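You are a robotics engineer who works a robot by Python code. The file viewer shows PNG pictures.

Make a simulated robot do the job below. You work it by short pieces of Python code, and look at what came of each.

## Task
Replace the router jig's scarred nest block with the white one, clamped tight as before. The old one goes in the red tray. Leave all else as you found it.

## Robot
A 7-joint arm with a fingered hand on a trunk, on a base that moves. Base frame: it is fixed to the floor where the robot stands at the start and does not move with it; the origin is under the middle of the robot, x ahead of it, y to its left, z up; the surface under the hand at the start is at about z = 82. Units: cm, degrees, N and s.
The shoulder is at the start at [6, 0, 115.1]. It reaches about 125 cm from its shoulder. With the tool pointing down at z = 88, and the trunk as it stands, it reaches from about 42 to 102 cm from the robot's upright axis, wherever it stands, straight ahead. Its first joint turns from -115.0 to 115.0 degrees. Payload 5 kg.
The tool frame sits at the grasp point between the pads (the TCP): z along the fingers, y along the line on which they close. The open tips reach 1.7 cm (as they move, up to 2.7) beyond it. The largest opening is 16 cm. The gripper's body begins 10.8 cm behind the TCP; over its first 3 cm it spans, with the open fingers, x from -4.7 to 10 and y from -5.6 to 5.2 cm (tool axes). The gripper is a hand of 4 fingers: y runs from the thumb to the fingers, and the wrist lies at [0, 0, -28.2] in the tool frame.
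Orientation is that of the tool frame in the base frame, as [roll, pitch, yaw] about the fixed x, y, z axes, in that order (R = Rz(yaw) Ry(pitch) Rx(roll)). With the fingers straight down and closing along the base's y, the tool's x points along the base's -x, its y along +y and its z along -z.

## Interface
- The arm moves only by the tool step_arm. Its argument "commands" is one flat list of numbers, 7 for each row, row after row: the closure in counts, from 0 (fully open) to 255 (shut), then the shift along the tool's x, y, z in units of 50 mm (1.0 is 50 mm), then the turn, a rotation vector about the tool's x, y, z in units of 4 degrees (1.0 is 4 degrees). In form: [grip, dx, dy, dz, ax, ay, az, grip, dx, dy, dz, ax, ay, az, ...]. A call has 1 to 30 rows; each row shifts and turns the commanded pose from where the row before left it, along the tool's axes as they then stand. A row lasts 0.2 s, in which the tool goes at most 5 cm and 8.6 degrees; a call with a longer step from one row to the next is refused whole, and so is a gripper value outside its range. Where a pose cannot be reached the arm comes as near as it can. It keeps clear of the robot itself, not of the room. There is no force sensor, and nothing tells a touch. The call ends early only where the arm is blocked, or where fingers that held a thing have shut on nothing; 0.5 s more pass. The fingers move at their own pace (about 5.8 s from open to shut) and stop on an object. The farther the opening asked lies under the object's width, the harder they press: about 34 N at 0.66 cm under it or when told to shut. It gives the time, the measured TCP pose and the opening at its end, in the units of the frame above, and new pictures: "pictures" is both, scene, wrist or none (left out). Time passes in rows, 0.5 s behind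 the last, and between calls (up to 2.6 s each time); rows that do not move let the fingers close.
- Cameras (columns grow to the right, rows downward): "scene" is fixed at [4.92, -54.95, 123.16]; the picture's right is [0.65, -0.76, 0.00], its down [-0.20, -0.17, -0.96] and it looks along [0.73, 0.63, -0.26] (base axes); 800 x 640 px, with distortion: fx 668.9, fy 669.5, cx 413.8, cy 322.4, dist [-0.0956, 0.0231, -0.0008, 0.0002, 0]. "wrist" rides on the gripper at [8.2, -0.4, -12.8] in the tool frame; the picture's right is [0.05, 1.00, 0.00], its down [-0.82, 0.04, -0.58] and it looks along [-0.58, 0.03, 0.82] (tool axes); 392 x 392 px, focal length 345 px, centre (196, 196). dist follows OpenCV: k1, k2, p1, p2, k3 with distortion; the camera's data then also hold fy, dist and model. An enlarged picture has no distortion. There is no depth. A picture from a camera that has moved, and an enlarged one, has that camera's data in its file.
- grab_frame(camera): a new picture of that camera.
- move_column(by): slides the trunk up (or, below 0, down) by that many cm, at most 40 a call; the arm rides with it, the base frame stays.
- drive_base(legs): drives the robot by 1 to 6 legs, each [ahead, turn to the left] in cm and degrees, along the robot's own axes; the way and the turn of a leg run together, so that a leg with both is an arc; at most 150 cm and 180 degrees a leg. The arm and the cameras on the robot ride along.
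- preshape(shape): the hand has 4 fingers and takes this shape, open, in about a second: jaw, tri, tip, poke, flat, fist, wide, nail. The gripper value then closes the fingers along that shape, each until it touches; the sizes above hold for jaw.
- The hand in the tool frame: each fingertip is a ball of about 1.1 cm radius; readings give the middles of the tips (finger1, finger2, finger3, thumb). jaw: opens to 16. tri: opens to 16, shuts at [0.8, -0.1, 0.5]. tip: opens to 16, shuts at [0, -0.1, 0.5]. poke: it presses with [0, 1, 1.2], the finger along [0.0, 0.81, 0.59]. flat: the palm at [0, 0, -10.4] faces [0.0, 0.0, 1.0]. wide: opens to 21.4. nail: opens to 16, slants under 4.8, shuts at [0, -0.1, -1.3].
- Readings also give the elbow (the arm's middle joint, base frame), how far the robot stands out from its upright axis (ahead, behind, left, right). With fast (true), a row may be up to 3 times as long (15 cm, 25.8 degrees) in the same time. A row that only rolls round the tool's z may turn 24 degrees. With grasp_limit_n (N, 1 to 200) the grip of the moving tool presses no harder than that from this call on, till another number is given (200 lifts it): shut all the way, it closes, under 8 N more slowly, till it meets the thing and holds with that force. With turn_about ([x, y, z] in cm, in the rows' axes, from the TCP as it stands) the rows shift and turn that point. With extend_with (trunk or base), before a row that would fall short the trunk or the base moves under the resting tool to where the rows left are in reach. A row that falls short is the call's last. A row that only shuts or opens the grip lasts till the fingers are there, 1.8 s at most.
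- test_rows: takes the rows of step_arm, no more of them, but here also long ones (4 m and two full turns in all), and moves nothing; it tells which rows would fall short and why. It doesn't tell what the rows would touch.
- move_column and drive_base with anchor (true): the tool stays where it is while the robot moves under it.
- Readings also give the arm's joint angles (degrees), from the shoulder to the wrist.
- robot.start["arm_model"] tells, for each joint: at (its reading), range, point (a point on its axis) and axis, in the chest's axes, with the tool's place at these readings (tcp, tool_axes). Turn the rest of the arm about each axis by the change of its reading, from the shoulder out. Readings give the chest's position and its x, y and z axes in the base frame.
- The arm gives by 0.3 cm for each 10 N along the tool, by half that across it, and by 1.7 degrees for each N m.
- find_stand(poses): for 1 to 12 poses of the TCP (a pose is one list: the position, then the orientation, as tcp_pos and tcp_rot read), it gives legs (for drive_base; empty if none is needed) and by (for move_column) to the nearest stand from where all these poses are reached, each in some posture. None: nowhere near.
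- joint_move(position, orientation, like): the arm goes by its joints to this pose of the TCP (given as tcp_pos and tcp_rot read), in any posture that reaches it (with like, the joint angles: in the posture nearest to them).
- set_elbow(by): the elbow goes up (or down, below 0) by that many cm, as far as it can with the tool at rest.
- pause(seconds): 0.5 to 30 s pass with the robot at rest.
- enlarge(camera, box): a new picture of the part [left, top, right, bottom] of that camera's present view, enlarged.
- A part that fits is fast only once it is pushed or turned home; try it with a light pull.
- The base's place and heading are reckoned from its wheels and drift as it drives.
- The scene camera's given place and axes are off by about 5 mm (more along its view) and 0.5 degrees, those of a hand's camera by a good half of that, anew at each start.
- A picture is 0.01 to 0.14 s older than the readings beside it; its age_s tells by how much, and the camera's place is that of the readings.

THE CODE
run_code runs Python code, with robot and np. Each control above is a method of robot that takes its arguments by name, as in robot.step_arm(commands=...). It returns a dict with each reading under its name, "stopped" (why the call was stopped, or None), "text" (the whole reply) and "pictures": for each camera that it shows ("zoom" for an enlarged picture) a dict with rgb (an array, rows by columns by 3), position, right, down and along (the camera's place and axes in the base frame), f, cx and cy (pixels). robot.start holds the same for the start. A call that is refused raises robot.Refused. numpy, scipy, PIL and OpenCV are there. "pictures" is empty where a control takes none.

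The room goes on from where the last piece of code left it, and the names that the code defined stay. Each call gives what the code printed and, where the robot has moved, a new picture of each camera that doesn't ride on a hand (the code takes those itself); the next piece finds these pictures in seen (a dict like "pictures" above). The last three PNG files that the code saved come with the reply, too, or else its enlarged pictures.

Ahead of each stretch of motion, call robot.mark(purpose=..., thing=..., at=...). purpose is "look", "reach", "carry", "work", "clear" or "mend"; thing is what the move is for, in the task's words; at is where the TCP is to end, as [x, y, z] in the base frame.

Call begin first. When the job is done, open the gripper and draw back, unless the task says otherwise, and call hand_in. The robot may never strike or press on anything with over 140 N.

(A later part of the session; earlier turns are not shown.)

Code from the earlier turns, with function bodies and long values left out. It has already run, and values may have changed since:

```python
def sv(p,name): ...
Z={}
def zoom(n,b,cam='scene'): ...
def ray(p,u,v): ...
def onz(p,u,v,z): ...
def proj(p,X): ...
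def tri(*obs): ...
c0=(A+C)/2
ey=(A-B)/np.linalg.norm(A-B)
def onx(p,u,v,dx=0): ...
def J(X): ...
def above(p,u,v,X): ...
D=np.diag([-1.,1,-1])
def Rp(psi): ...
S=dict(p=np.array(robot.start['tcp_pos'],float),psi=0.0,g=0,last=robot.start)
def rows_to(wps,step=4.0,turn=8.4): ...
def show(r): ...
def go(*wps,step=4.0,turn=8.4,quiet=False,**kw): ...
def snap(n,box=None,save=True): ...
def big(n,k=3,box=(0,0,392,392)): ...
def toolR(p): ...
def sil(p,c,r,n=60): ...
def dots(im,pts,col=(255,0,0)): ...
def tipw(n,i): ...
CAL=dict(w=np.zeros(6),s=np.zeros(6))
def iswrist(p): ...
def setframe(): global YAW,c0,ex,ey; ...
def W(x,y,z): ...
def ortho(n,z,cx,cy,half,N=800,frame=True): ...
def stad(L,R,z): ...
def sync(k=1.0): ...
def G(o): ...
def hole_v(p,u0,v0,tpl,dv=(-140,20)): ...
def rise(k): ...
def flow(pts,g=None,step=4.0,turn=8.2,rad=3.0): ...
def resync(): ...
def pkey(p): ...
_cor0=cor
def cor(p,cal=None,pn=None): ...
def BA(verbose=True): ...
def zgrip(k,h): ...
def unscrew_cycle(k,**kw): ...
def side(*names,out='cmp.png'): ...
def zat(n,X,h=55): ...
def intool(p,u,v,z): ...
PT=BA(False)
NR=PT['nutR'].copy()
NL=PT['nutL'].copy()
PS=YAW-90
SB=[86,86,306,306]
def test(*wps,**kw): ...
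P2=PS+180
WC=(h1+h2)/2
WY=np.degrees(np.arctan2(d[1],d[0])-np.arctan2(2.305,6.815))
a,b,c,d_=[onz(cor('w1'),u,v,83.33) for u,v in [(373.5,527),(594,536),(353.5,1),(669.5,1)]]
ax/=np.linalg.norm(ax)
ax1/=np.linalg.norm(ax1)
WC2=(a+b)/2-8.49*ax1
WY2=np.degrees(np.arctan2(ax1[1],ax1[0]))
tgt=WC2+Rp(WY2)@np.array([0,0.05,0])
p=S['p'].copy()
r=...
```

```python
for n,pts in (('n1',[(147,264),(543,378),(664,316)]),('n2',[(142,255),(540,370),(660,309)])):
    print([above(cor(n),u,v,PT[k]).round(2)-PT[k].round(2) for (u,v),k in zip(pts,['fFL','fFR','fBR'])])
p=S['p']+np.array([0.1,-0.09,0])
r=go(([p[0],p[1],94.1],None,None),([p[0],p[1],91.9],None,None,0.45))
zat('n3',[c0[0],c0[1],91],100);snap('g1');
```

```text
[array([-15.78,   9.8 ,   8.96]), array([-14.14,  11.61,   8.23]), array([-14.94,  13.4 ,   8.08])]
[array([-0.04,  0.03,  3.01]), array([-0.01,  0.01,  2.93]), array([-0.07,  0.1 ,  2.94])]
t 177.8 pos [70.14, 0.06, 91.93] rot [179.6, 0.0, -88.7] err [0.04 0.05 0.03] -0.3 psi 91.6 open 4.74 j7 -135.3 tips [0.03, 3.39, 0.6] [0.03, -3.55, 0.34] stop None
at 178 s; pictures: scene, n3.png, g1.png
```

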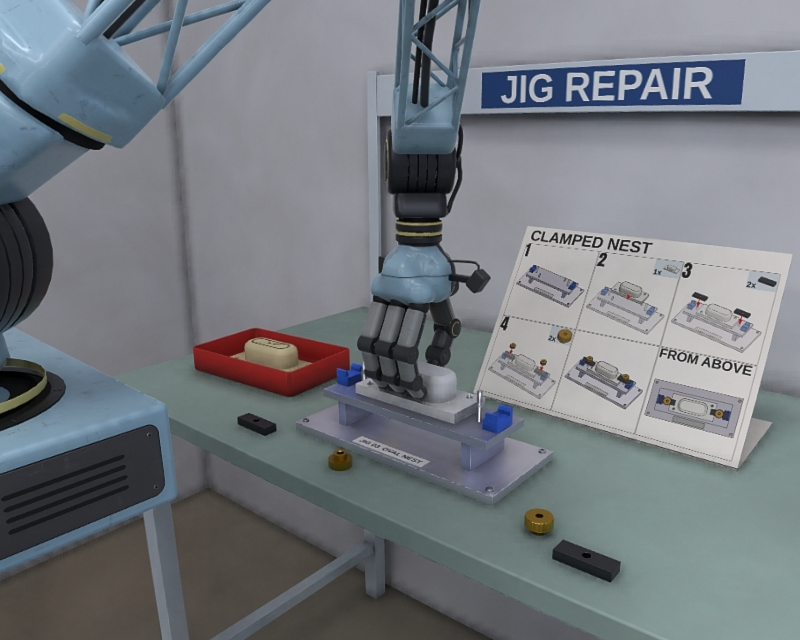

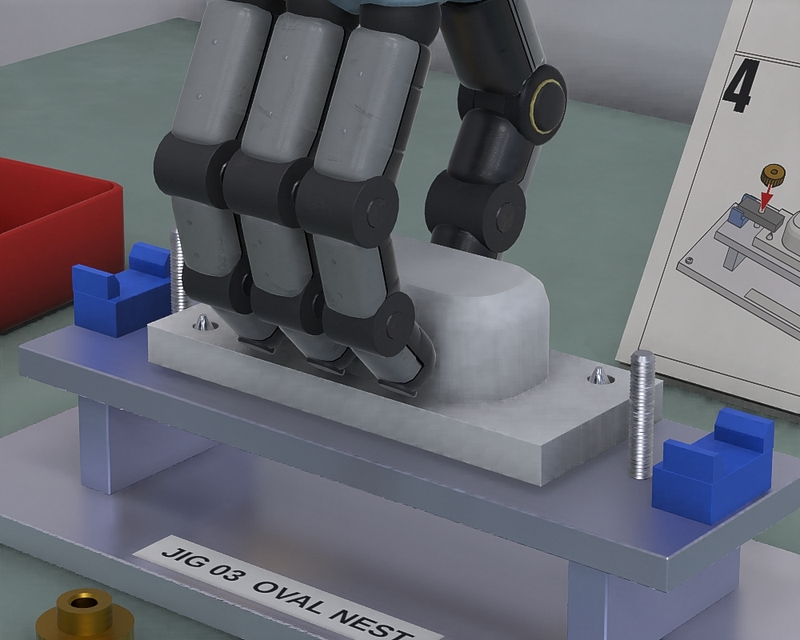

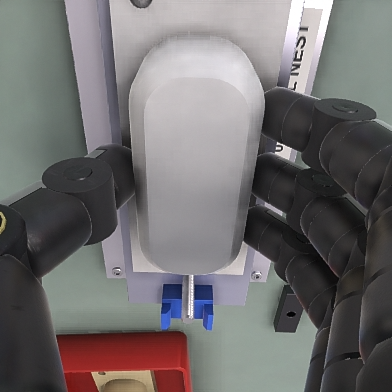

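```python
r=go(([p[0],p[1],91.25],None,None,0.35))
robot.mark(purpose='clear',thing='white nest block',at=[c0[0],c0[1],97.5])
r=go((None,None,G(6.6)),([p[0],p[1],97.5],None,G(9),3.2))
def strap_pose(n,hole,cs,z=83.1):
    c=cor(n);h=onz(c,*hole,z);q=[onz(c,*a,z) for a in cs];d=(q[2]+q[3]-q[0]-q[1])
    print('hole',h.round(2),'mid',np.mean(q,0).round(2),'len',np.linalg.norm(d)/2,'wid',np.linalg.norm(q[0]-q[1]));return (h+np.mean(q,0))/2,np.degrees(np.arctan2(d[1],d[0]))
SL,SLy=strap_pose('ls',(187,194),[(155,100),(226,103),(213,270),(154,268)]);SR,SRy=strap_pose('rs',(190.5,202.5),[(160,109),(230,112),(216,278),(158,276)]);print(SLy,SRy)
robot.mark(purpose='reach',thing='left clamp strap',at=[SL[0],SL[1],81.85])
r=robot.preshape(shape='nail');S['g']=0;S['last']=r
r=go(*flow([[SL[0],SL[1],97.5,SLy],[SL[0],SL[1],84.5,SLy]],G(3.3),step=1.6,rad=5))
big('ls2',2,(70,40,330,300));zoom('jig2',[290,320,560,536]);
```

```text
t 178.4 pos [70.01, 0.05, 91.68] rot [179.7, -0.1, -88.7] err [-0.09  0.04  0.43] -0.3 psi 91.6 open 4.75 j7 -134.9 tips [0.03, 3.39, 0.6] [0.03, -3.55, 0.34] stop None
t 181.1 pos [70.14, -0.02, 97.49] rot [179.7, 0.0, -88.6] err [ 0.04 -0.03 -0.01] -0.2 psi 91.6 open 8.78 j7 -139.3 tips [0.12, 5.49, 0.6] [-0.02, -5.68, 0.38] stop None
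hole [58.53 21.53 83.1 ] mid [58.54 21.53 83.1 ] len 6.300757525982214 wid 2.170202425388101
hole [ 59.64 -30.8   83.1 ] mid [ 59.63 -30.81  83.1 ] len 6.342082840049574 wid 2.1484081598472096
91.80607580930071 91.27545575490088
t 187.1 pos [58.71, 21.5, 84.57] rot [179.7, 0.0, -88.6] err [ 0.17 -0.03  0.07] -0.4 psi 91.8 open 3.42 j7 -98.1 tips [0.0, 2.67, -1.24] [0.09, -2.99, -1.39] stop None
at 187 s; pictures: scene, ls2.png, jig2.png
```

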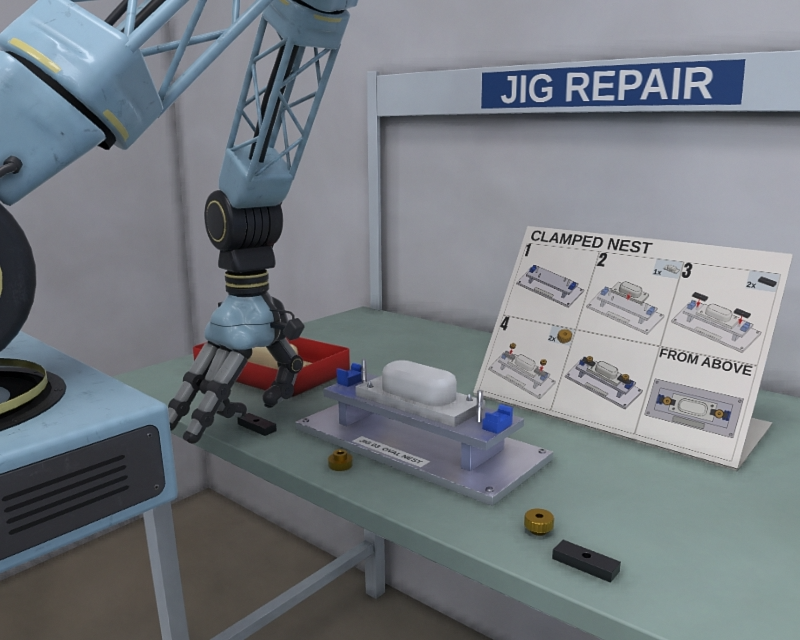

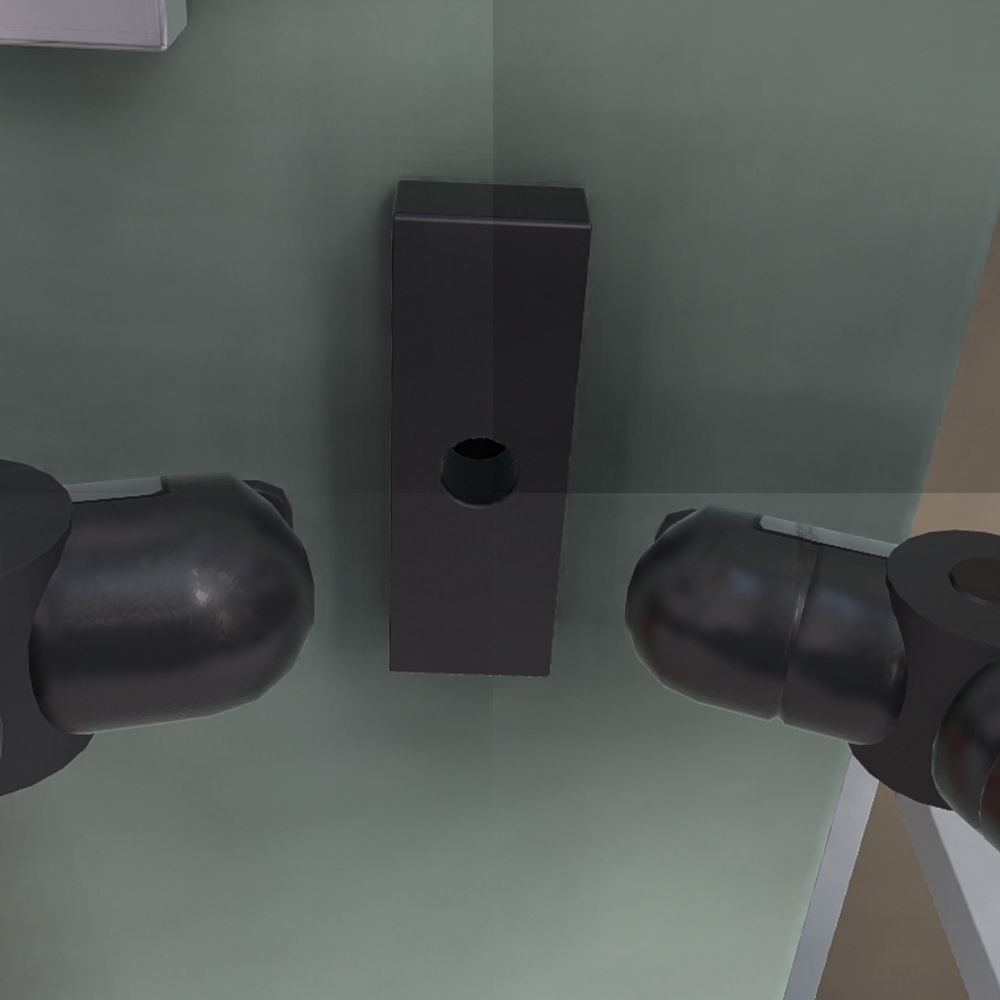

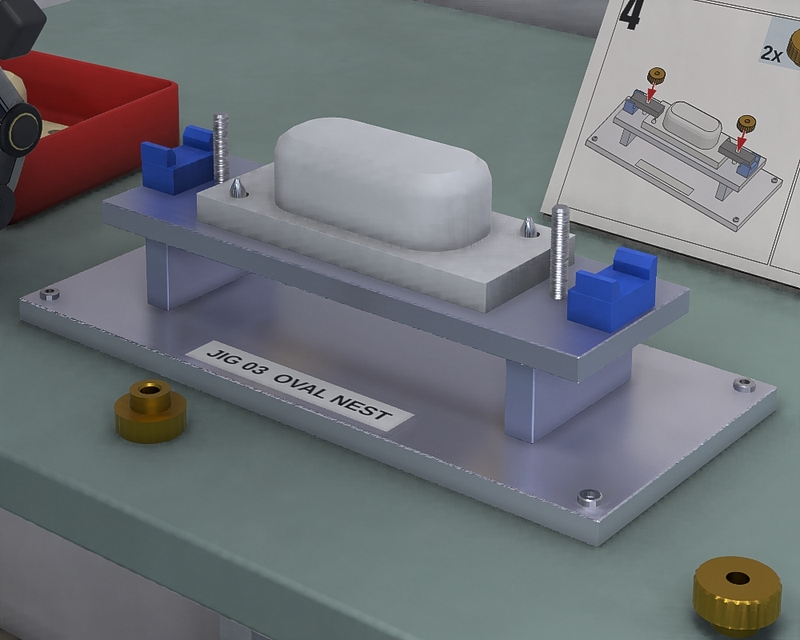

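```python
X,yw=strap_pose('ls2',(479,472),[(393,215),(592,225),(550,676),(389,670)]);print(yw)
t=S['p']+(X-Z['ls2']['tcp'])+Rp(S['psi'])@np.array([-0.0,0.04,0])
r=go(([t[0],t[1],82.6],None,None,1.0),([t[0],t[1],81.75],None,None,0.45),(None,None,255),grasp_limit_n=8)
snap('s1',SB,False)
robot.mark(purpose='carry',thing='left clamp strap onto its stud',at=[NL[0],NL[1],89.5])
r=go((S['p']+[0,0,1.2],None,None,0.6))
snap('s4',SB,False);side('s2L','s1','s4');zat('n1',[X[0],X[1],84],50);
```

```text
hole [58.64 21.53 83.1 ] mid [58.63 21.52 83.1 ] len 6.352383438791993 wid 2.1925101235879785
91.62905721487652
t 189.9 pos [58.45, 21.55, 81.73] rot [179.7, 0.0, -88.6] err [ 0.02 -0.01 -0.02] -0.4 psi 91.8 open 1.81 j7 -94.3 tips [0.05, 1.68, -1.23] [0.06, -2.31, -1.49] stop None
t 190.8 pos [58.6, 21.49, 83.07] rot [179.7, 0.0, -88.6] err [ 0.17 -0.07  0.12] -0.4 psi 91.8 open 1.75 j7 -96.0 tips [-0.05, 1.83, -1.15] [0.06, -2.31, -1.49] stop None
at 191 s; pictures: scene, cmp.png, n1.png
```

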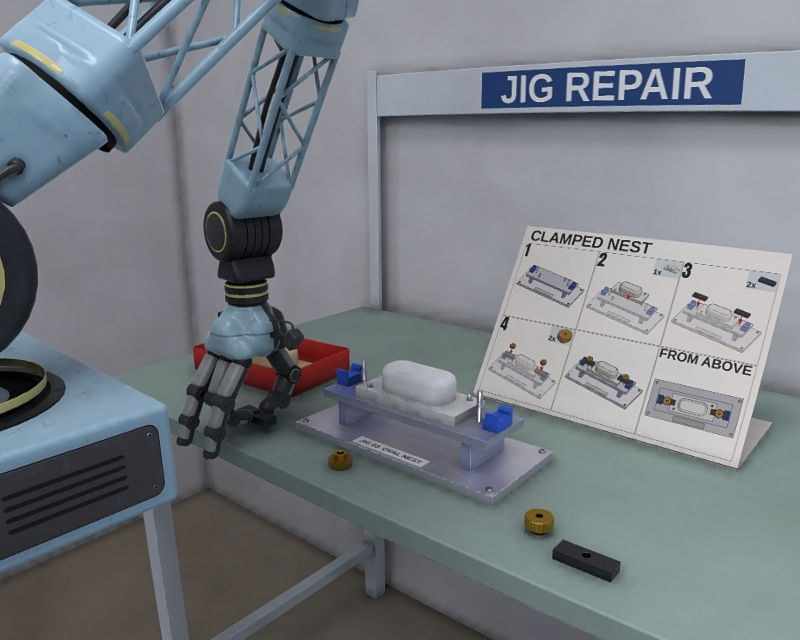

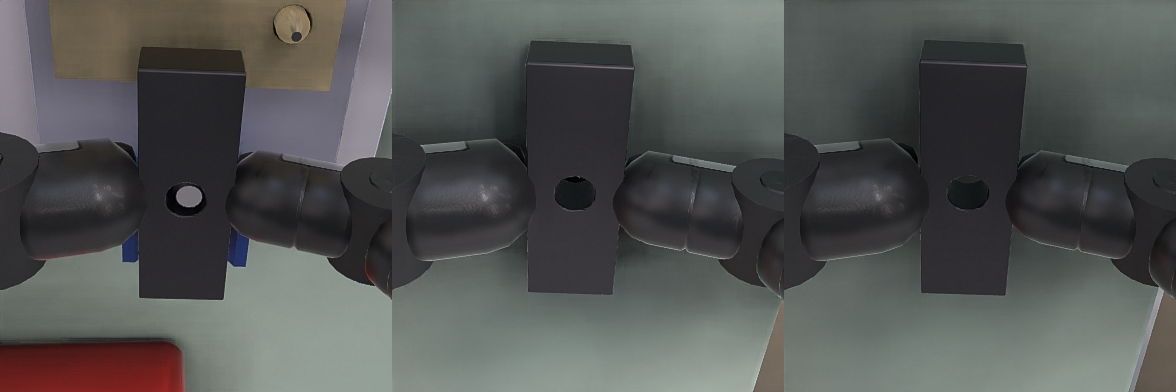

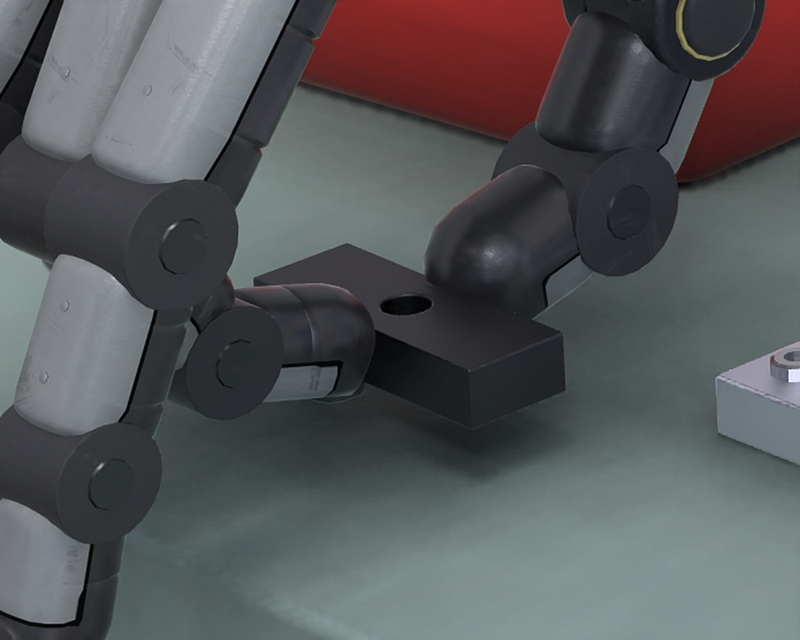

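```python
hin=intool('s4',184,192.5,-1.2);print(hin)
t=NL-Rp(P2)@np.array([hin[0],hin[1],0])+np.array([0.05,-0.04,0]);p=S['p'].copy()
r=go(*flow([[p[0],p[1],95.5,P2],[t[0],t[1],95.5,P2],[t[0],t[1],93.6,P2]],step=2.2),([t[0],t[1],92.7],None,None))
p=big('li',2,(70,20,330,280));zoom('n1',[320,335,410,407]);
print(proj(cor(p),PT['pinL']),proj(cor(p),PT['fFL']),proj(cor(p),PT['fBL']))
```

```text
[-0.042 -0.269 -1.2  ]
t 194.2 pos [69.66, 9.79, 92.75] rot [179.7, 0.0, -88.6] err [ 0.14 -0.1   0.05] -0.2 psi 91.6 open 1.75 j7 -126.7 tips [-0.05, 1.83, -1.15] [0.06, -2.31, -1.49] stop None
[681.143 288.168] [747.085 395.937] [212.669 374.013]
at 194 s; pictures: scene, li.png, n1.png
```

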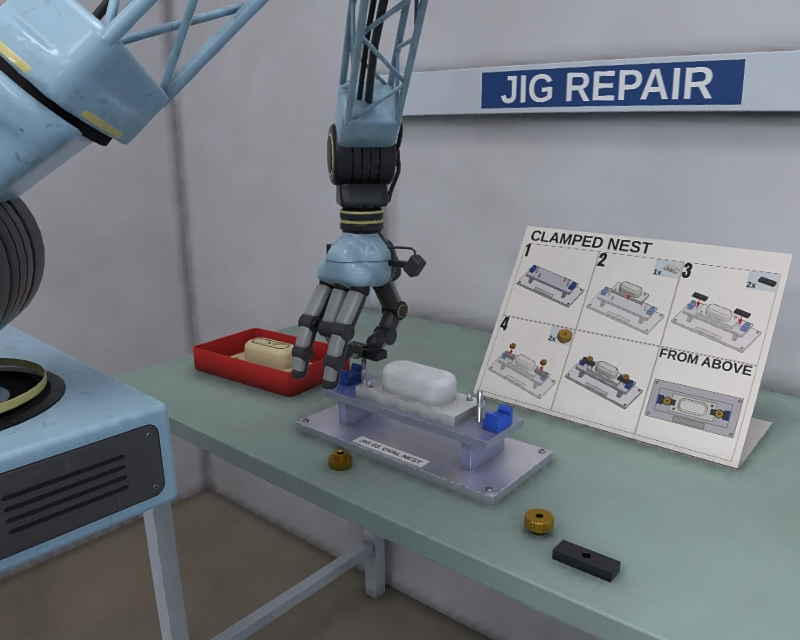

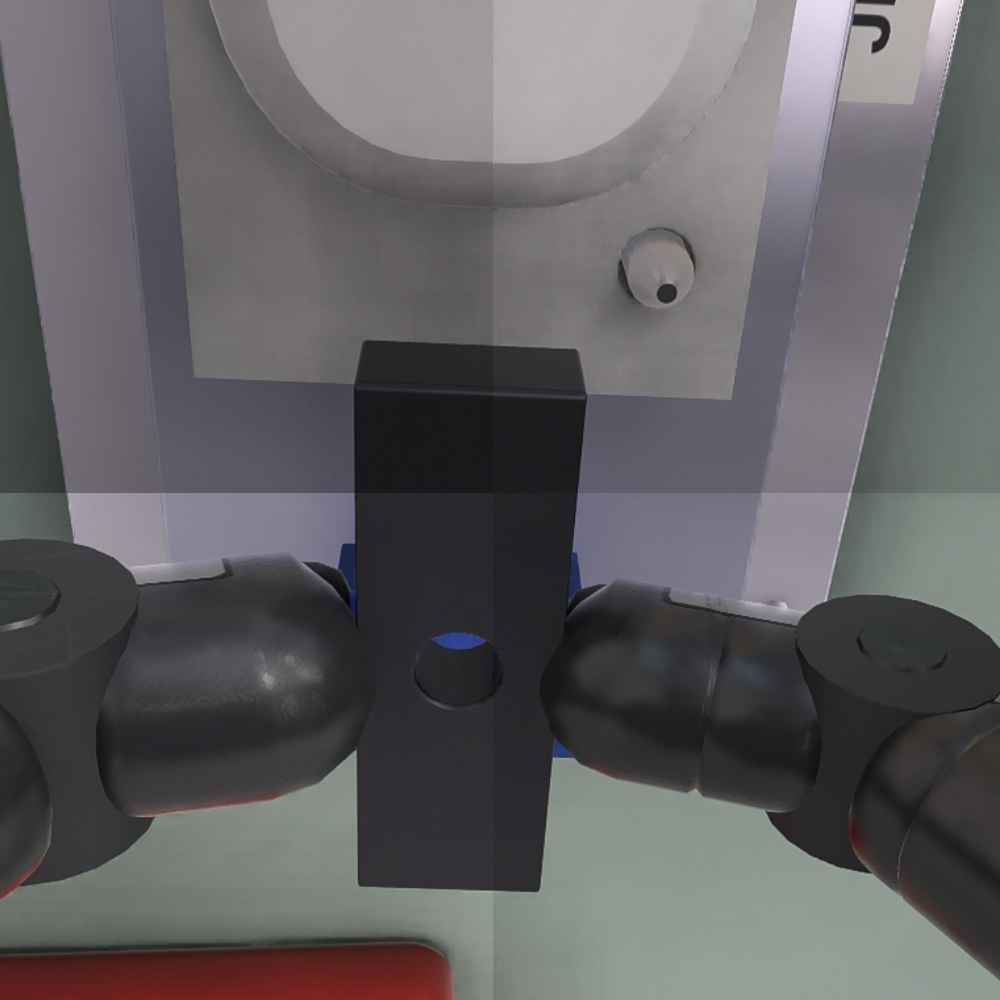

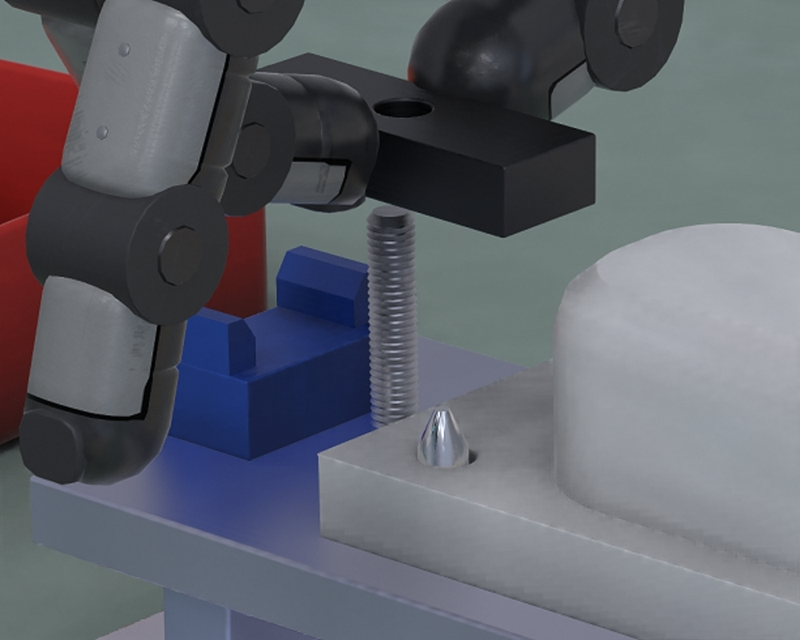

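```python
def loc(n,lms):
    """wrist camera shifted (x,y) so that known landmarks fall on their pixels"""
    c=cor(n);d=np.mean([X-onz(c,u,v,X[2]) for X,u,v in lms],0);c=dict(c);c['position']=c['position']+d;print('cam shift',d.round(2));return c
_p=_cor0(Z['w0']);CT=dict(position=D@(_p['position']-np.array(robot.start['tcp_pos'])),right=D@_p['right'],down=D@_p['down'],along=D@_p['along'])
def toolcam(n):
    p=dict(Z[n] if isinstance(n,str) else n);p.update(CT);return p
def intool(n,u,v,z): return onz(toolcam(n),u,v,z)
print(intool('s4',184,192.5,-1.2),intool('li',459,670,-1.2))
c=loc('li',[(PT['pinL'],667,293)])
X,e=tri((c,459,670),(cor('n1'),404,108));print(X,e,J(X))
q=[J(onz(c,u,v,X[2])) for u,v in [(355,385),(587,395),(540,892),(358,885)]];print(q)
print(J(tri((c,587,395),(cor('n1'),503,168))[0]),J(tri((c,355,385),(cor('n1'),595,135))[0]),J(tri((c,358,885),(cor('n1'),309,53))[0]))
```

```text
[-0.034 -0.287 -1.2  ] [-0.043 -0.283 -1.2  ]
cam shift [-0.16 -0.07  0.  ]
[69.78  9.68 94.18] [0.01, 0.01] [ 0.03  9.71 94.18]
[array([ 1.11,  6.53, 94.18]), array([-1.06,  6.53, 94.18]), array([-1.08, 12.99, 94.18]), array([ 1.14, 12.96, 94.18])]
[-1.07  6.56 94.09] [ 1.12  6.57 94.08] [ 1.13 12.89 94.24]
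at 194 s; pictures: none, as the robot has not moved
```

```python
print(intool('a5',314,675,-1.4),intool('a5',624,680,-1.17),intool('s2',186,203,-1.35),CAL)
for n in ('a5','s2','s4','li','h3'):
    p=Z[n];R=toolR(p);print(n,R.T@(p['position']-p['tcp']),R.T@p['along'],p['f'],p['cx'],p['cy'])
```

```text
[-0.046 -1.815 -1.4  ] [-0.104  1.505 -1.17 ] [-0.224 -0.23  -1.35 ] {'w': array([ 0.119,  0.052, -0.224,  0.15 , -0.177,  0.03 ]), 's': array([ 0.103, -0.014,  0.113, -0.306, -0.168,  0.023])}
a5 [  8.186  -0.312 -12.745] [-0.577  0.029  0.817] 1326.5384615384614 484.61538461538464 676.9230769230769
s2 [  8.005  -0.288 -12.736] [-0.576  0.03   0.817] 614.5 196.0 196.0
s4 [  8.086  -0.486 -12.803] [-0.577  0.03   0.816] 614.5 196.0 196.0
li [  8.097  -0.515 -12.933] [-0.577  0.032  0.816] 1326.5384615384614 484.61538461538464 676.9230769230769
h3 [  8.078  -0.391 -12.763] [-0.576  0.027  0.817] 1039.9 199.0 259.3
at 194 s; pictures: none, as the robot has not moved
```

```python
ps=[p for k,p in Z.items() if 'tcp' in p]
m={k:np.mean([toolR(p).T@(p[k]-(p['tcp'] if k=='position' else 0)) for p in ps],0) for k in ('position','right','down','along')};print(m,len(ps))
_p=_cor0(m);CT={k:_p[k] for k in m}
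p=S['p']+np.array([-0.035,0.28,0])
r=go(([p[0],p[1],92.45],None,None),([p[0],p[1],91.0],None,None,0.3))
snap('s5',SB);zoom('n1',[320,335,410,407]);
```

```text
{'position': array([  8.112,  -0.409, -12.771]), 'right': array([ 0.051,  0.999, -0.   ]), 'down': array([-0.816,  0.042, -0.577]), 'along': array([-0.576,  0.03 ,  0.817])} 30
t 195.8 pos [69.47, 10.21, 90.99] rot [179.7, 0.0, -88.6] err [-0.02  0.04 -0.01] -0.2 psi 91.6 open 1.75 j7 -125.0 tips [-0.05, 1.83, -1.15] [0.06, -2.31, -1.49] stop None
at 196 s; pictures: scene, s5.png, n1.png
```

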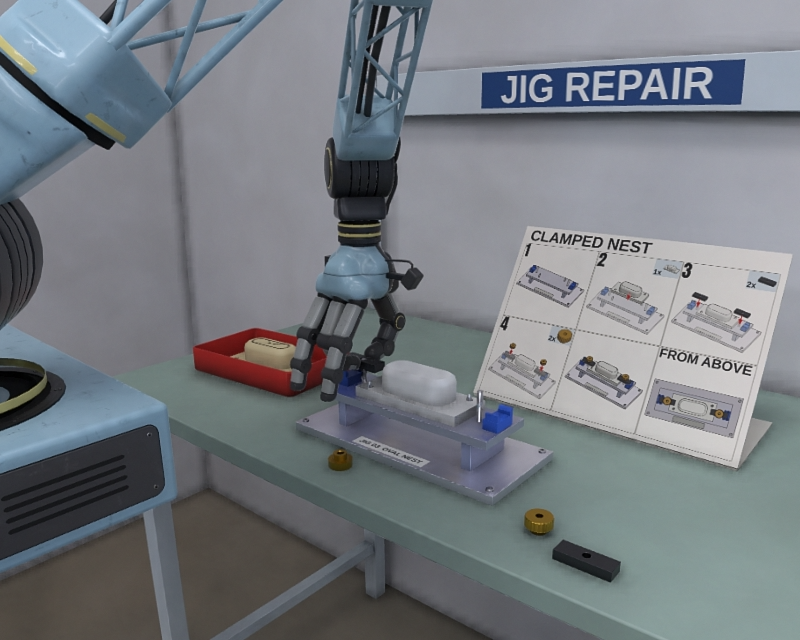

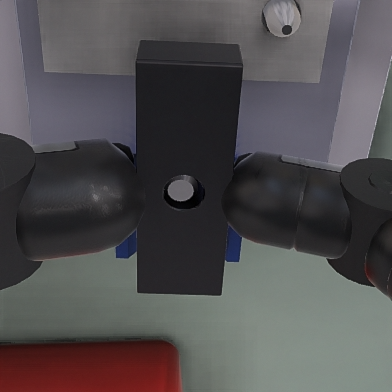

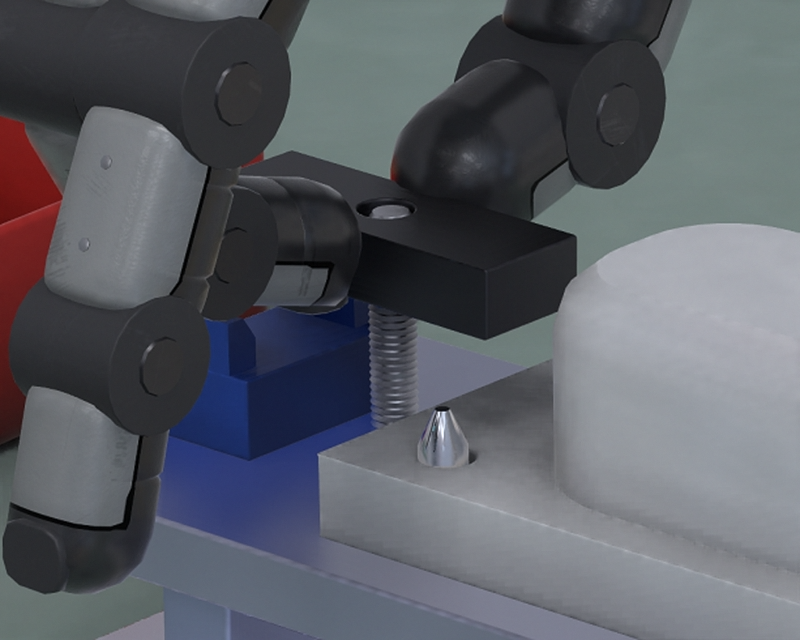

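```python
p=S['p']+np.array([0.07,-0.02,0])
r=go(([p[0],p[1],90.5],None,None),([p[0],p[1],89.3],None,None,0.42))
snap('s5',SB,False)
robot.mark(purpose='clear',thing='left clamp strap',at=[p[0],p[1],96])
r=go((None,None,G(3.3)),([p[0],p[1],93.5],None,None,2.2),quiet=True)
snap('s6',[66,20,326,280],False);side('s5','s6')
robot.mark(purpose='reach',thing='right clamp strap',at=[SR[0],SR[1],81.85])
path=flow([[p[0],p[1],97,P2],[SR[0]-0.1,SR[1],97,P2],[SR[0]-0.1,SR[1],84.5,P2]],step=3.8)
test(*path)
```

```text
t 197.1 pos [69.52, 10.28, 89.52] rot [179.7, 0.0, -88.6] err [-0.04  0.13  0.22] -0.2 psi 91.6 open 1.75 j7 -123.8 tips [-0.05, 1.83, -1.15] [0.06, -2.31, -1.49] stop None
15
every row is in reach
fingertips at the last pose, as now bent (base frame): [[47.1, -34.1, 86.1], [56.8, -30.8, 85.8], [47.0, -28.1, 86.1], [62.4, -30.7, 86.0]]
at 199 s; pictures: scene, cmp.png
```

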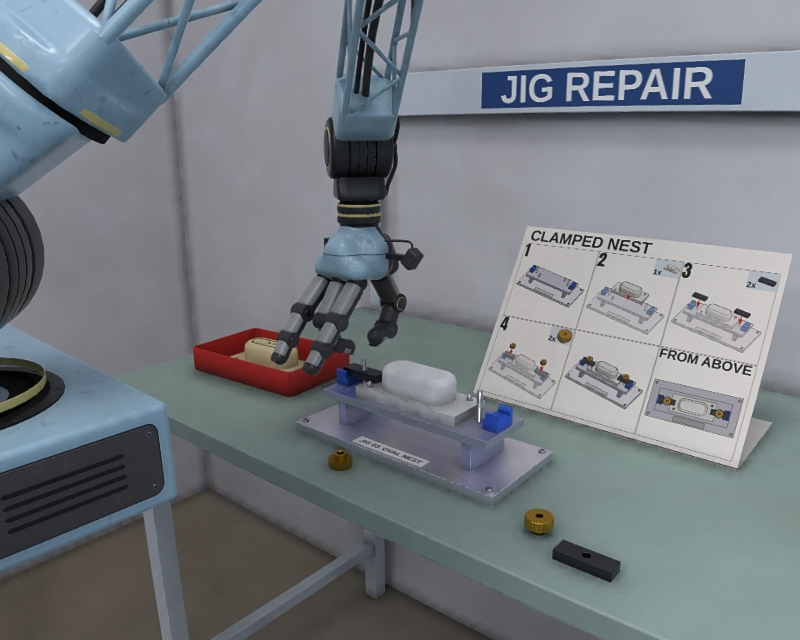

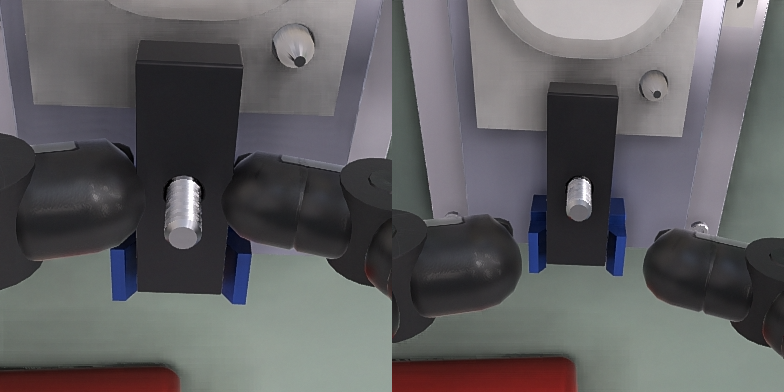

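```python
r=go(*path)
big('rs2',2,(70,40,330,300));
```

```text
t 202.7 pos [59.53, -30.82, 84.52] rot [179.7, 0.1, -88.6] err [-0.01 -0.01  0.02] -0.2 psi 91.6 open 3.32 j7 -159.4 tips [-0.06, 2.7, -1.24] [-0.05, -2.87, -1.49] stop None
at 203 s; pictures: scene, rs2.png
```

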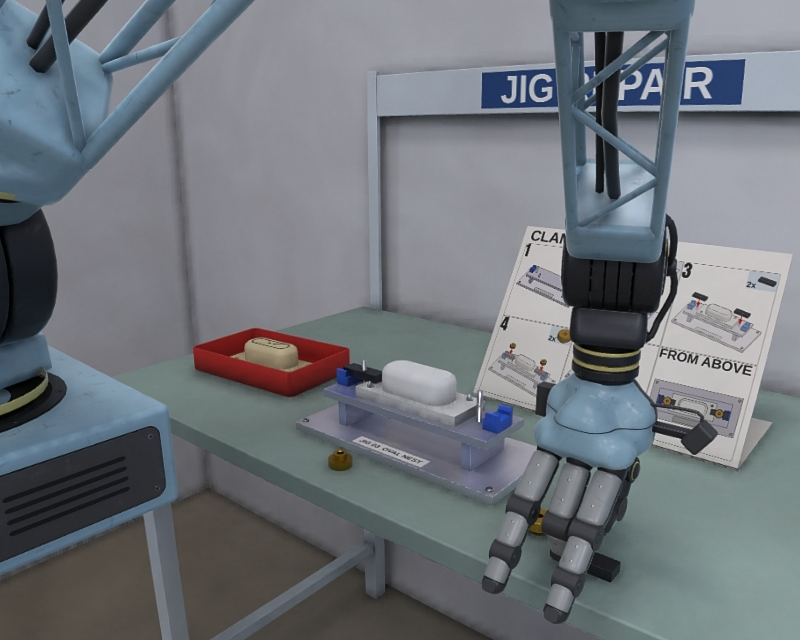

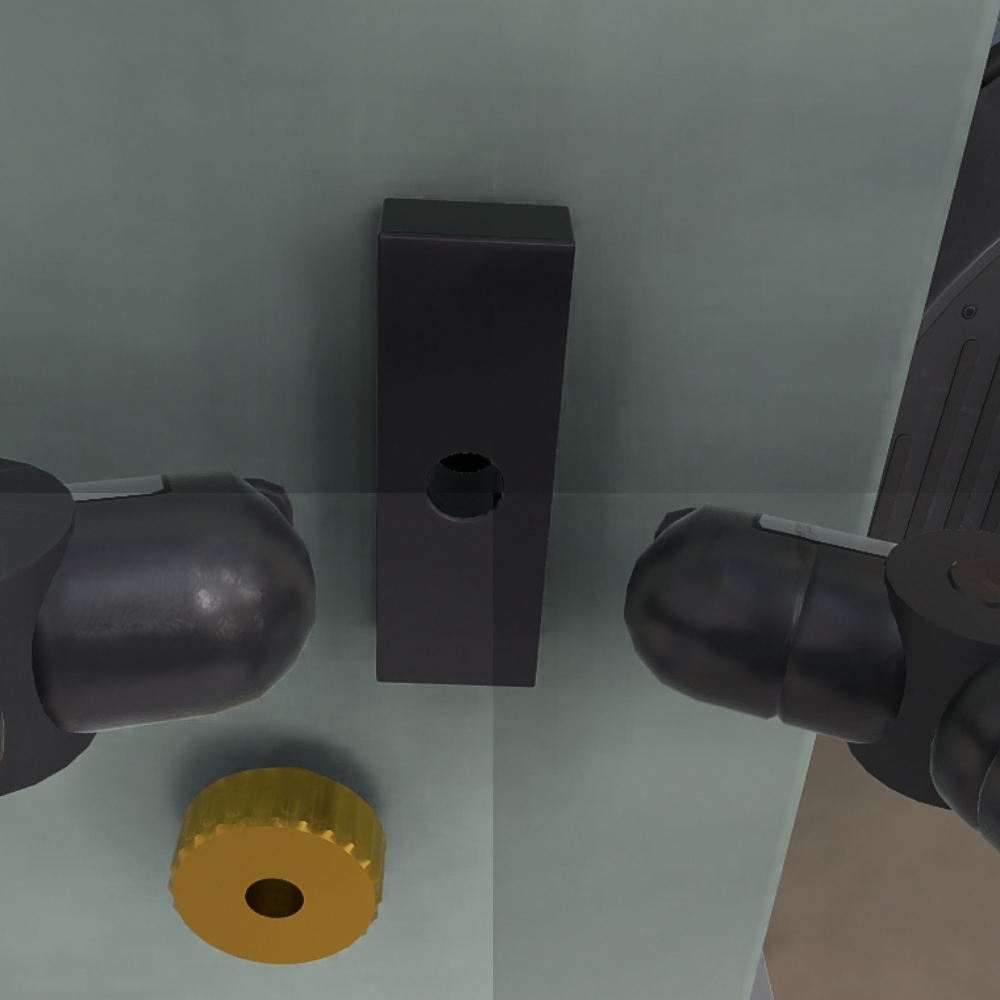

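```python
from scipy.optimize import brentq
def strap_tool(n,hole,cs):
    f=lambda z:[intool(n,*a,z) for a in cs]
    def L(z): q=f(z);return np.linalg.norm(q[2]+q[3]-q[0]-q[1])/2-6.35
    z=brentq(L,-5,10);q=f(z);d=q[0]+q[1]-q[2]-q[3];X=(intool(n,*hole,z)+np.mean(q,0))/2;print(n,X,np.degrees(np.arctan2(d[1],d[0])));return X
strap_tool('ls2',(479,472),[(393,215),(592,225),(550,676),(389,670)])
strap_tool('li',(459,670),[(355,385),(587,395),(540,892),(358,885)])
X=strap_tool('rs2',(465,487),[(378,233),(576,243),(535,687),(376,681)])
print(intool('rs2',315,597,-1.4),intool('rs2',624,604,-1.17))
t=S['p']+Rp(S['psi'])@np.array([X[0]+0.03,X[1]+0.07,0])
r=go(([t[0],t[1],82.6],None,None,1.0),([t[0],t[1],81.75],None,None,0.45),(None,None,255),grasp_limit_n=8)
snap('s1',SB,False)
robot.mark(purpose='carry',thing='right clamp strap onto its stud',at=[NR[0],NR[1],89.5])
r=go((S['p']+[0,0,1.2],None,None,0.6))
snap('s7',SB,False);side('s4','s1','s7')
```

```text
ls2 [0.059 0.016 1.373] -0.15557516698457183
li [ 0.158 -0.192 -1.429] -0.10114799222574139
rs2 [-0.167 -0.152  1.392] 0.06310833714672277
[ 0.019 -1.722 -1.4  ] [-0.066  1.614 -1.17 ]
t 205.2 pos [59.46, -30.66, 81.89] rot [179.7, 0.0, -88.6] err [-0.16  0.01  0.14] -0.2 psi 91.6 open 1.78 j7 -157.0 tips [0.02, 1.73, -1.23] [0.01, -2.28, -1.45] stop None
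t 206.1 pos [59.62, -30.66, 83.1] rot [179.7, 0.0, -88.6] err [0.   0.01 0.15] -0.2 psi 91.6 open 1.73 j7 -158.0 tips [-0.05, 1.68, -1.19] [0.01, -2.28, -1.45] stop None
at 206 s; pictures: scene, cmp.png
```

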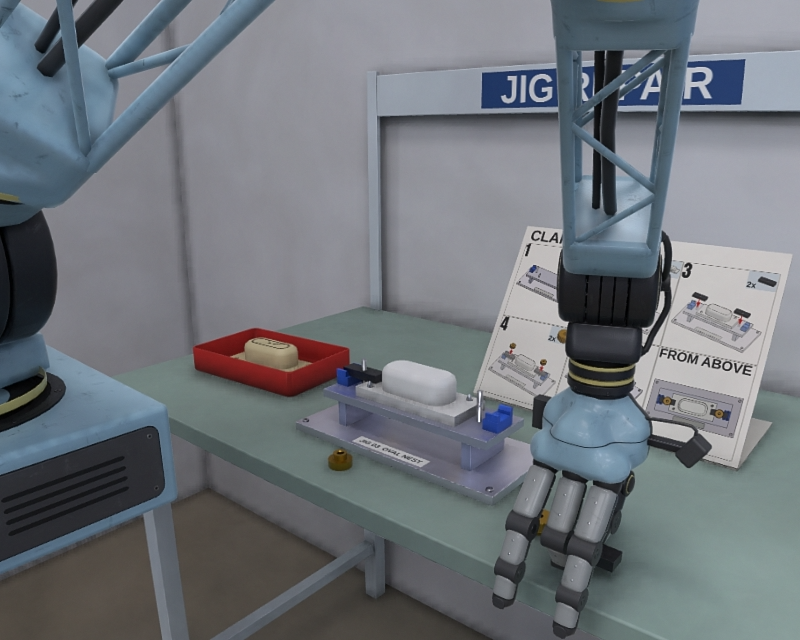

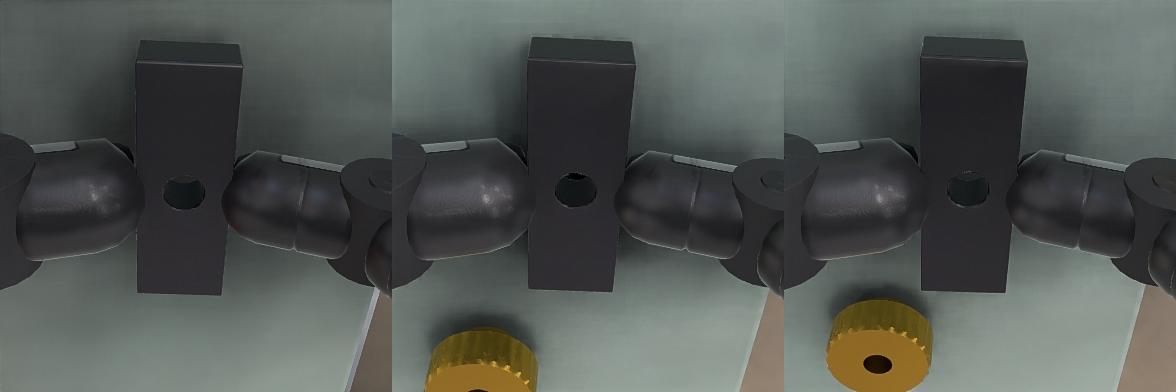

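```python
hin=intool('s7',184,190,-1.33);print(hin)
t=NR-Rp(PS)@np.array([hin[0],hin[1],0])+np.array([0.0,0.04,0]);p=S['p'].copy()
r=go(*flow([[p[0],p[1],96.5,50],[t[0],t[1],96.5,PS+8],[t[0],t[1],93.6,PS]],step=2.5,turn=8.3),([t[0],t[1],92.7],None,None))
p=big('ri',2,(70,20,330,280));zoom('n1',[435,362,525,434]);
```

```text
[ 0.177 -0.197 -1.33 ]
t 211.4 pos [70.6, -10.16, 92.68] rot [-179.7, -0.2, 91.7] err [ 0.09  0.   -0.02] 0.1 psi -88.4 open 1.69 j7 8.7 tips [-0.05, 1.68, -1.19] [0.01, -2.28, -1.45] stop None
at 211 s; pictures: scene, ri.png, n1.png
```

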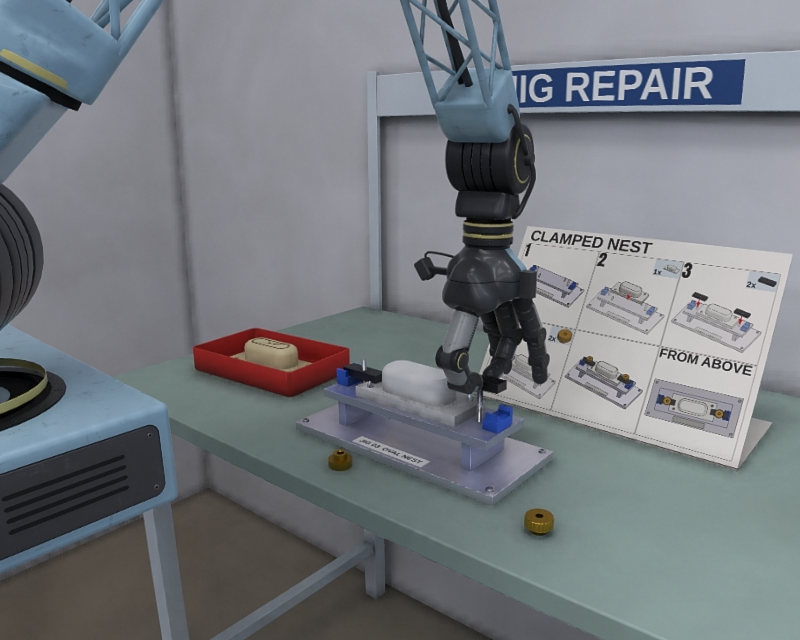

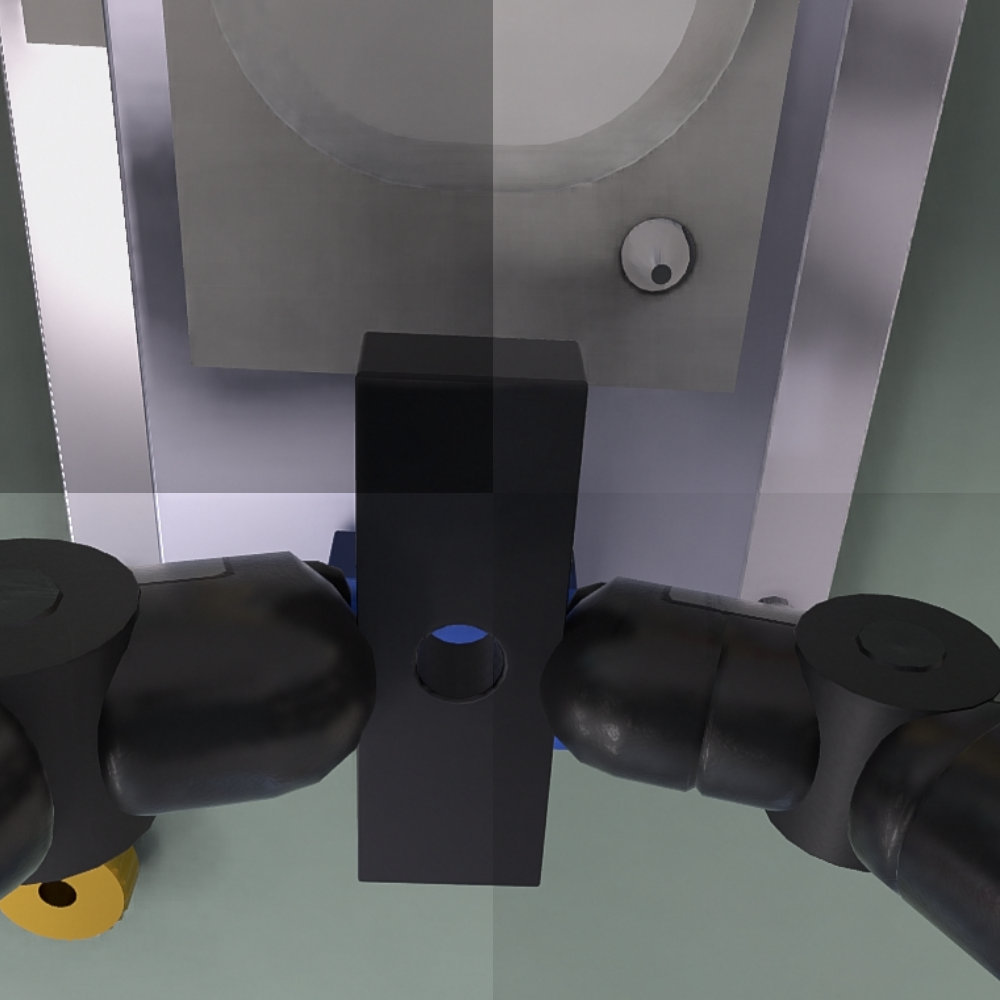

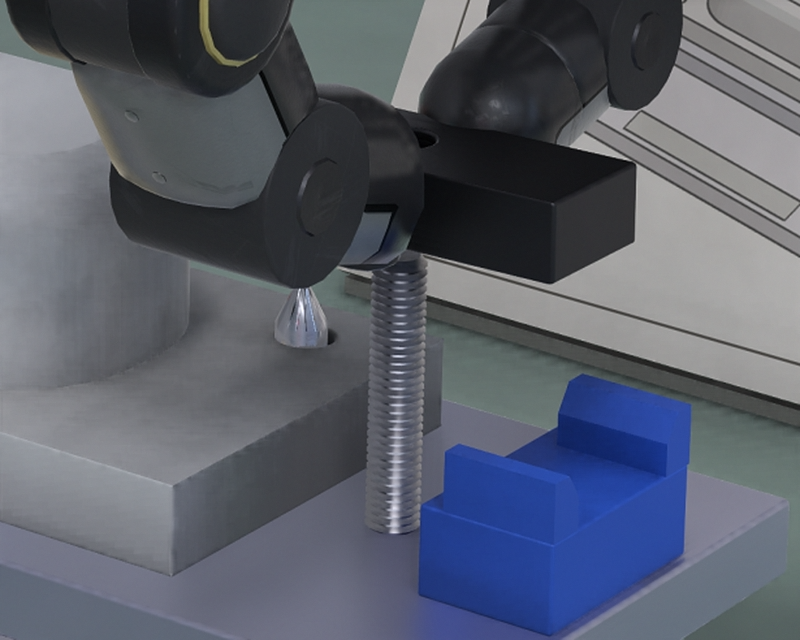

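```python
c=loc('ri',[(PT['pinR'],661,274)])
a,e1=tri((c,358,881),(cor('n1'),553,204));b,e2=tri((c,540,886),(cor('n1'),636,160));print(J(a),J(b),e1,e2)
hh=onz(c,461,663.5,(a[2]+b[2])/2);print(J(hh),J((a+b)/2+ey*3.17))
X=(hh+(a+b)/2+ey*3.17)/2;d=PT['studR']-X;d[2]=0;print(d);assert np.linalg.norm(d)<0.35
p=S['p']+d
r=go(([p[0],p[1],92.55],None,None),([p[0],p[1],91.05],None,None,0.3))
snap('s5',SB);zoom('n1',[435,362,525,434]);
```

```text
cam shift [-0.04  0.06  0.  ]
[ -0.93 -13.07  94.12] [  1.26 -13.05  94.11] [0.0, 0.0] [0.01, 0.01]
[ 0.17 -9.86 94.12] [ 0.17 -9.89 94.12]
[-0.179 -0.129  0.   ]
t 213.0 pos [70.38, -10.32, 91.18] rot [-179.8, -0.2, 91.7] err [ 0.05 -0.03  0.13] 0.1 psi -88.4 open 1.69 j7 9.4 tips [-0.05, 1.68, -1.19] [0.01, -2.28, -1.45] stop None
at 213 s; pictures: scene, s5.png, n1.png
```

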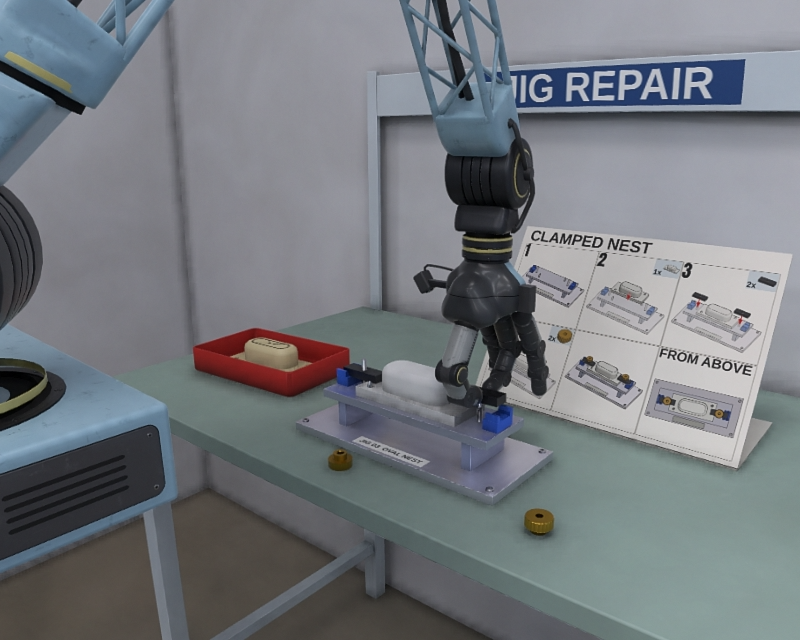

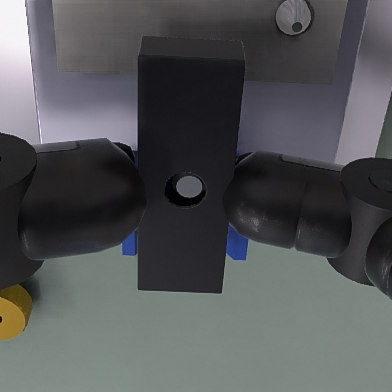

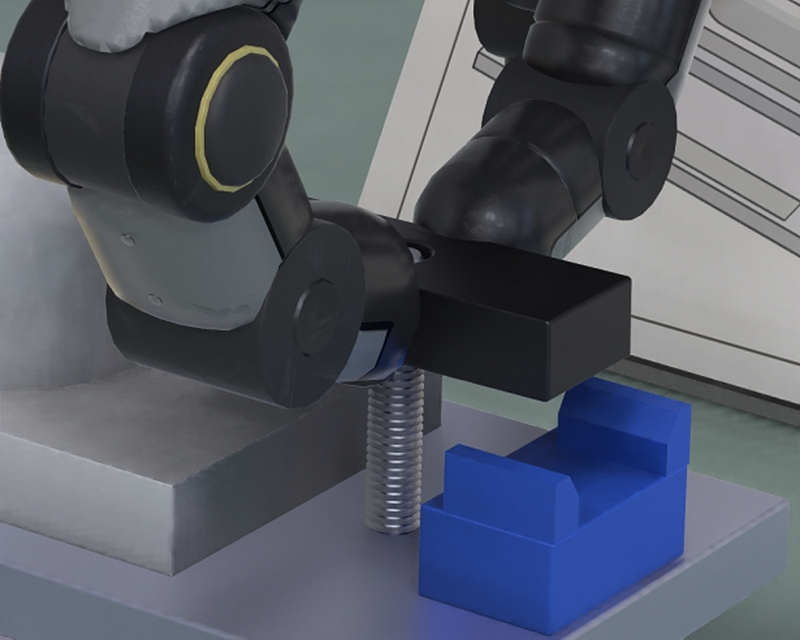

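```python
p=S['p']+np.array([0.07,0,0])
r=go(([p[0],p[1],90.5],None,None),([p[0],p[1],89.33],None,None,0.42))
snap('s5',SB,False)
robot.mark(purpose='clear',thing='right clamp strap',at=[p[0],p[1],93.5])
r=go((None,None,G(3.3)),([p[0],p[1],93.5],None,None,2.2))
snap('s6',[66,20,326,280],False);side('s5','s6');zoom('hand3',[340,100,690,380]);print(r['text'])
CMD_R=p+Rp(PS)@np.array([hin[0],hin[1],0]);print('stud R in command frame',CMD_R)
```

```text
t 214.3 pos [70.45, -10.35, 89.42] rot [-179.8, -0.2, 91.7] err [ 0.05 -0.06  0.09] 0.1 psi -88.4 open 1.68 j7 11.0 tips [-0.1, 1.7, -1.21] [0.01, -2.28, -1.45] stop None
t 216.4 pos [70.35, -10.35, 93.53] rot [180.0, -0.2, 91.7] err [-0.05 -0.06  0.03] 0.1 psi -88.4 open 3.38 j7 8.2 tips [-0.01, 2.69, -1.16] [0.04, -2.93, -1.47] stop None
t: 216.4
tcp_pos: [70.35, -10.35, 93.53]
tcp_rot: [180.0, -0.2, 91.7]
opening: 3.38
shape: nail
fingertips: [[3.09, 12.15, -1.21], [-0.01, 2.69, -1.16], [-2.94, 12.37, -1.5], [0.04, -2.93, -1.47]]
joint angles: [34.3, 29.5, 28.4, 119.8, -23.2, 36.2, 8.2]
elbow: [40.28, -13.84, 156.77]
joints allow a turn about the tool's z of: [240.0, -220.0]
trunk travel left (down, up): [-50.6, 48.4]
robot x, y, heading: [9.92, -0.01, -0.3]
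stands out: [74.3, 31.0, 35.0, 35.0]
chest position: [10.37, 0.05, 115.21]
chest axes: [[1.0, -0.0009, -0.0002], [0.0009, 1.0, 0.0001], [0.0002, -0.0001, 1.0]]
stud R in command frame [ 70.203 -10.121  91.05 ]
at 216 s; pictures: scene, cmp.png, hand3.png
```

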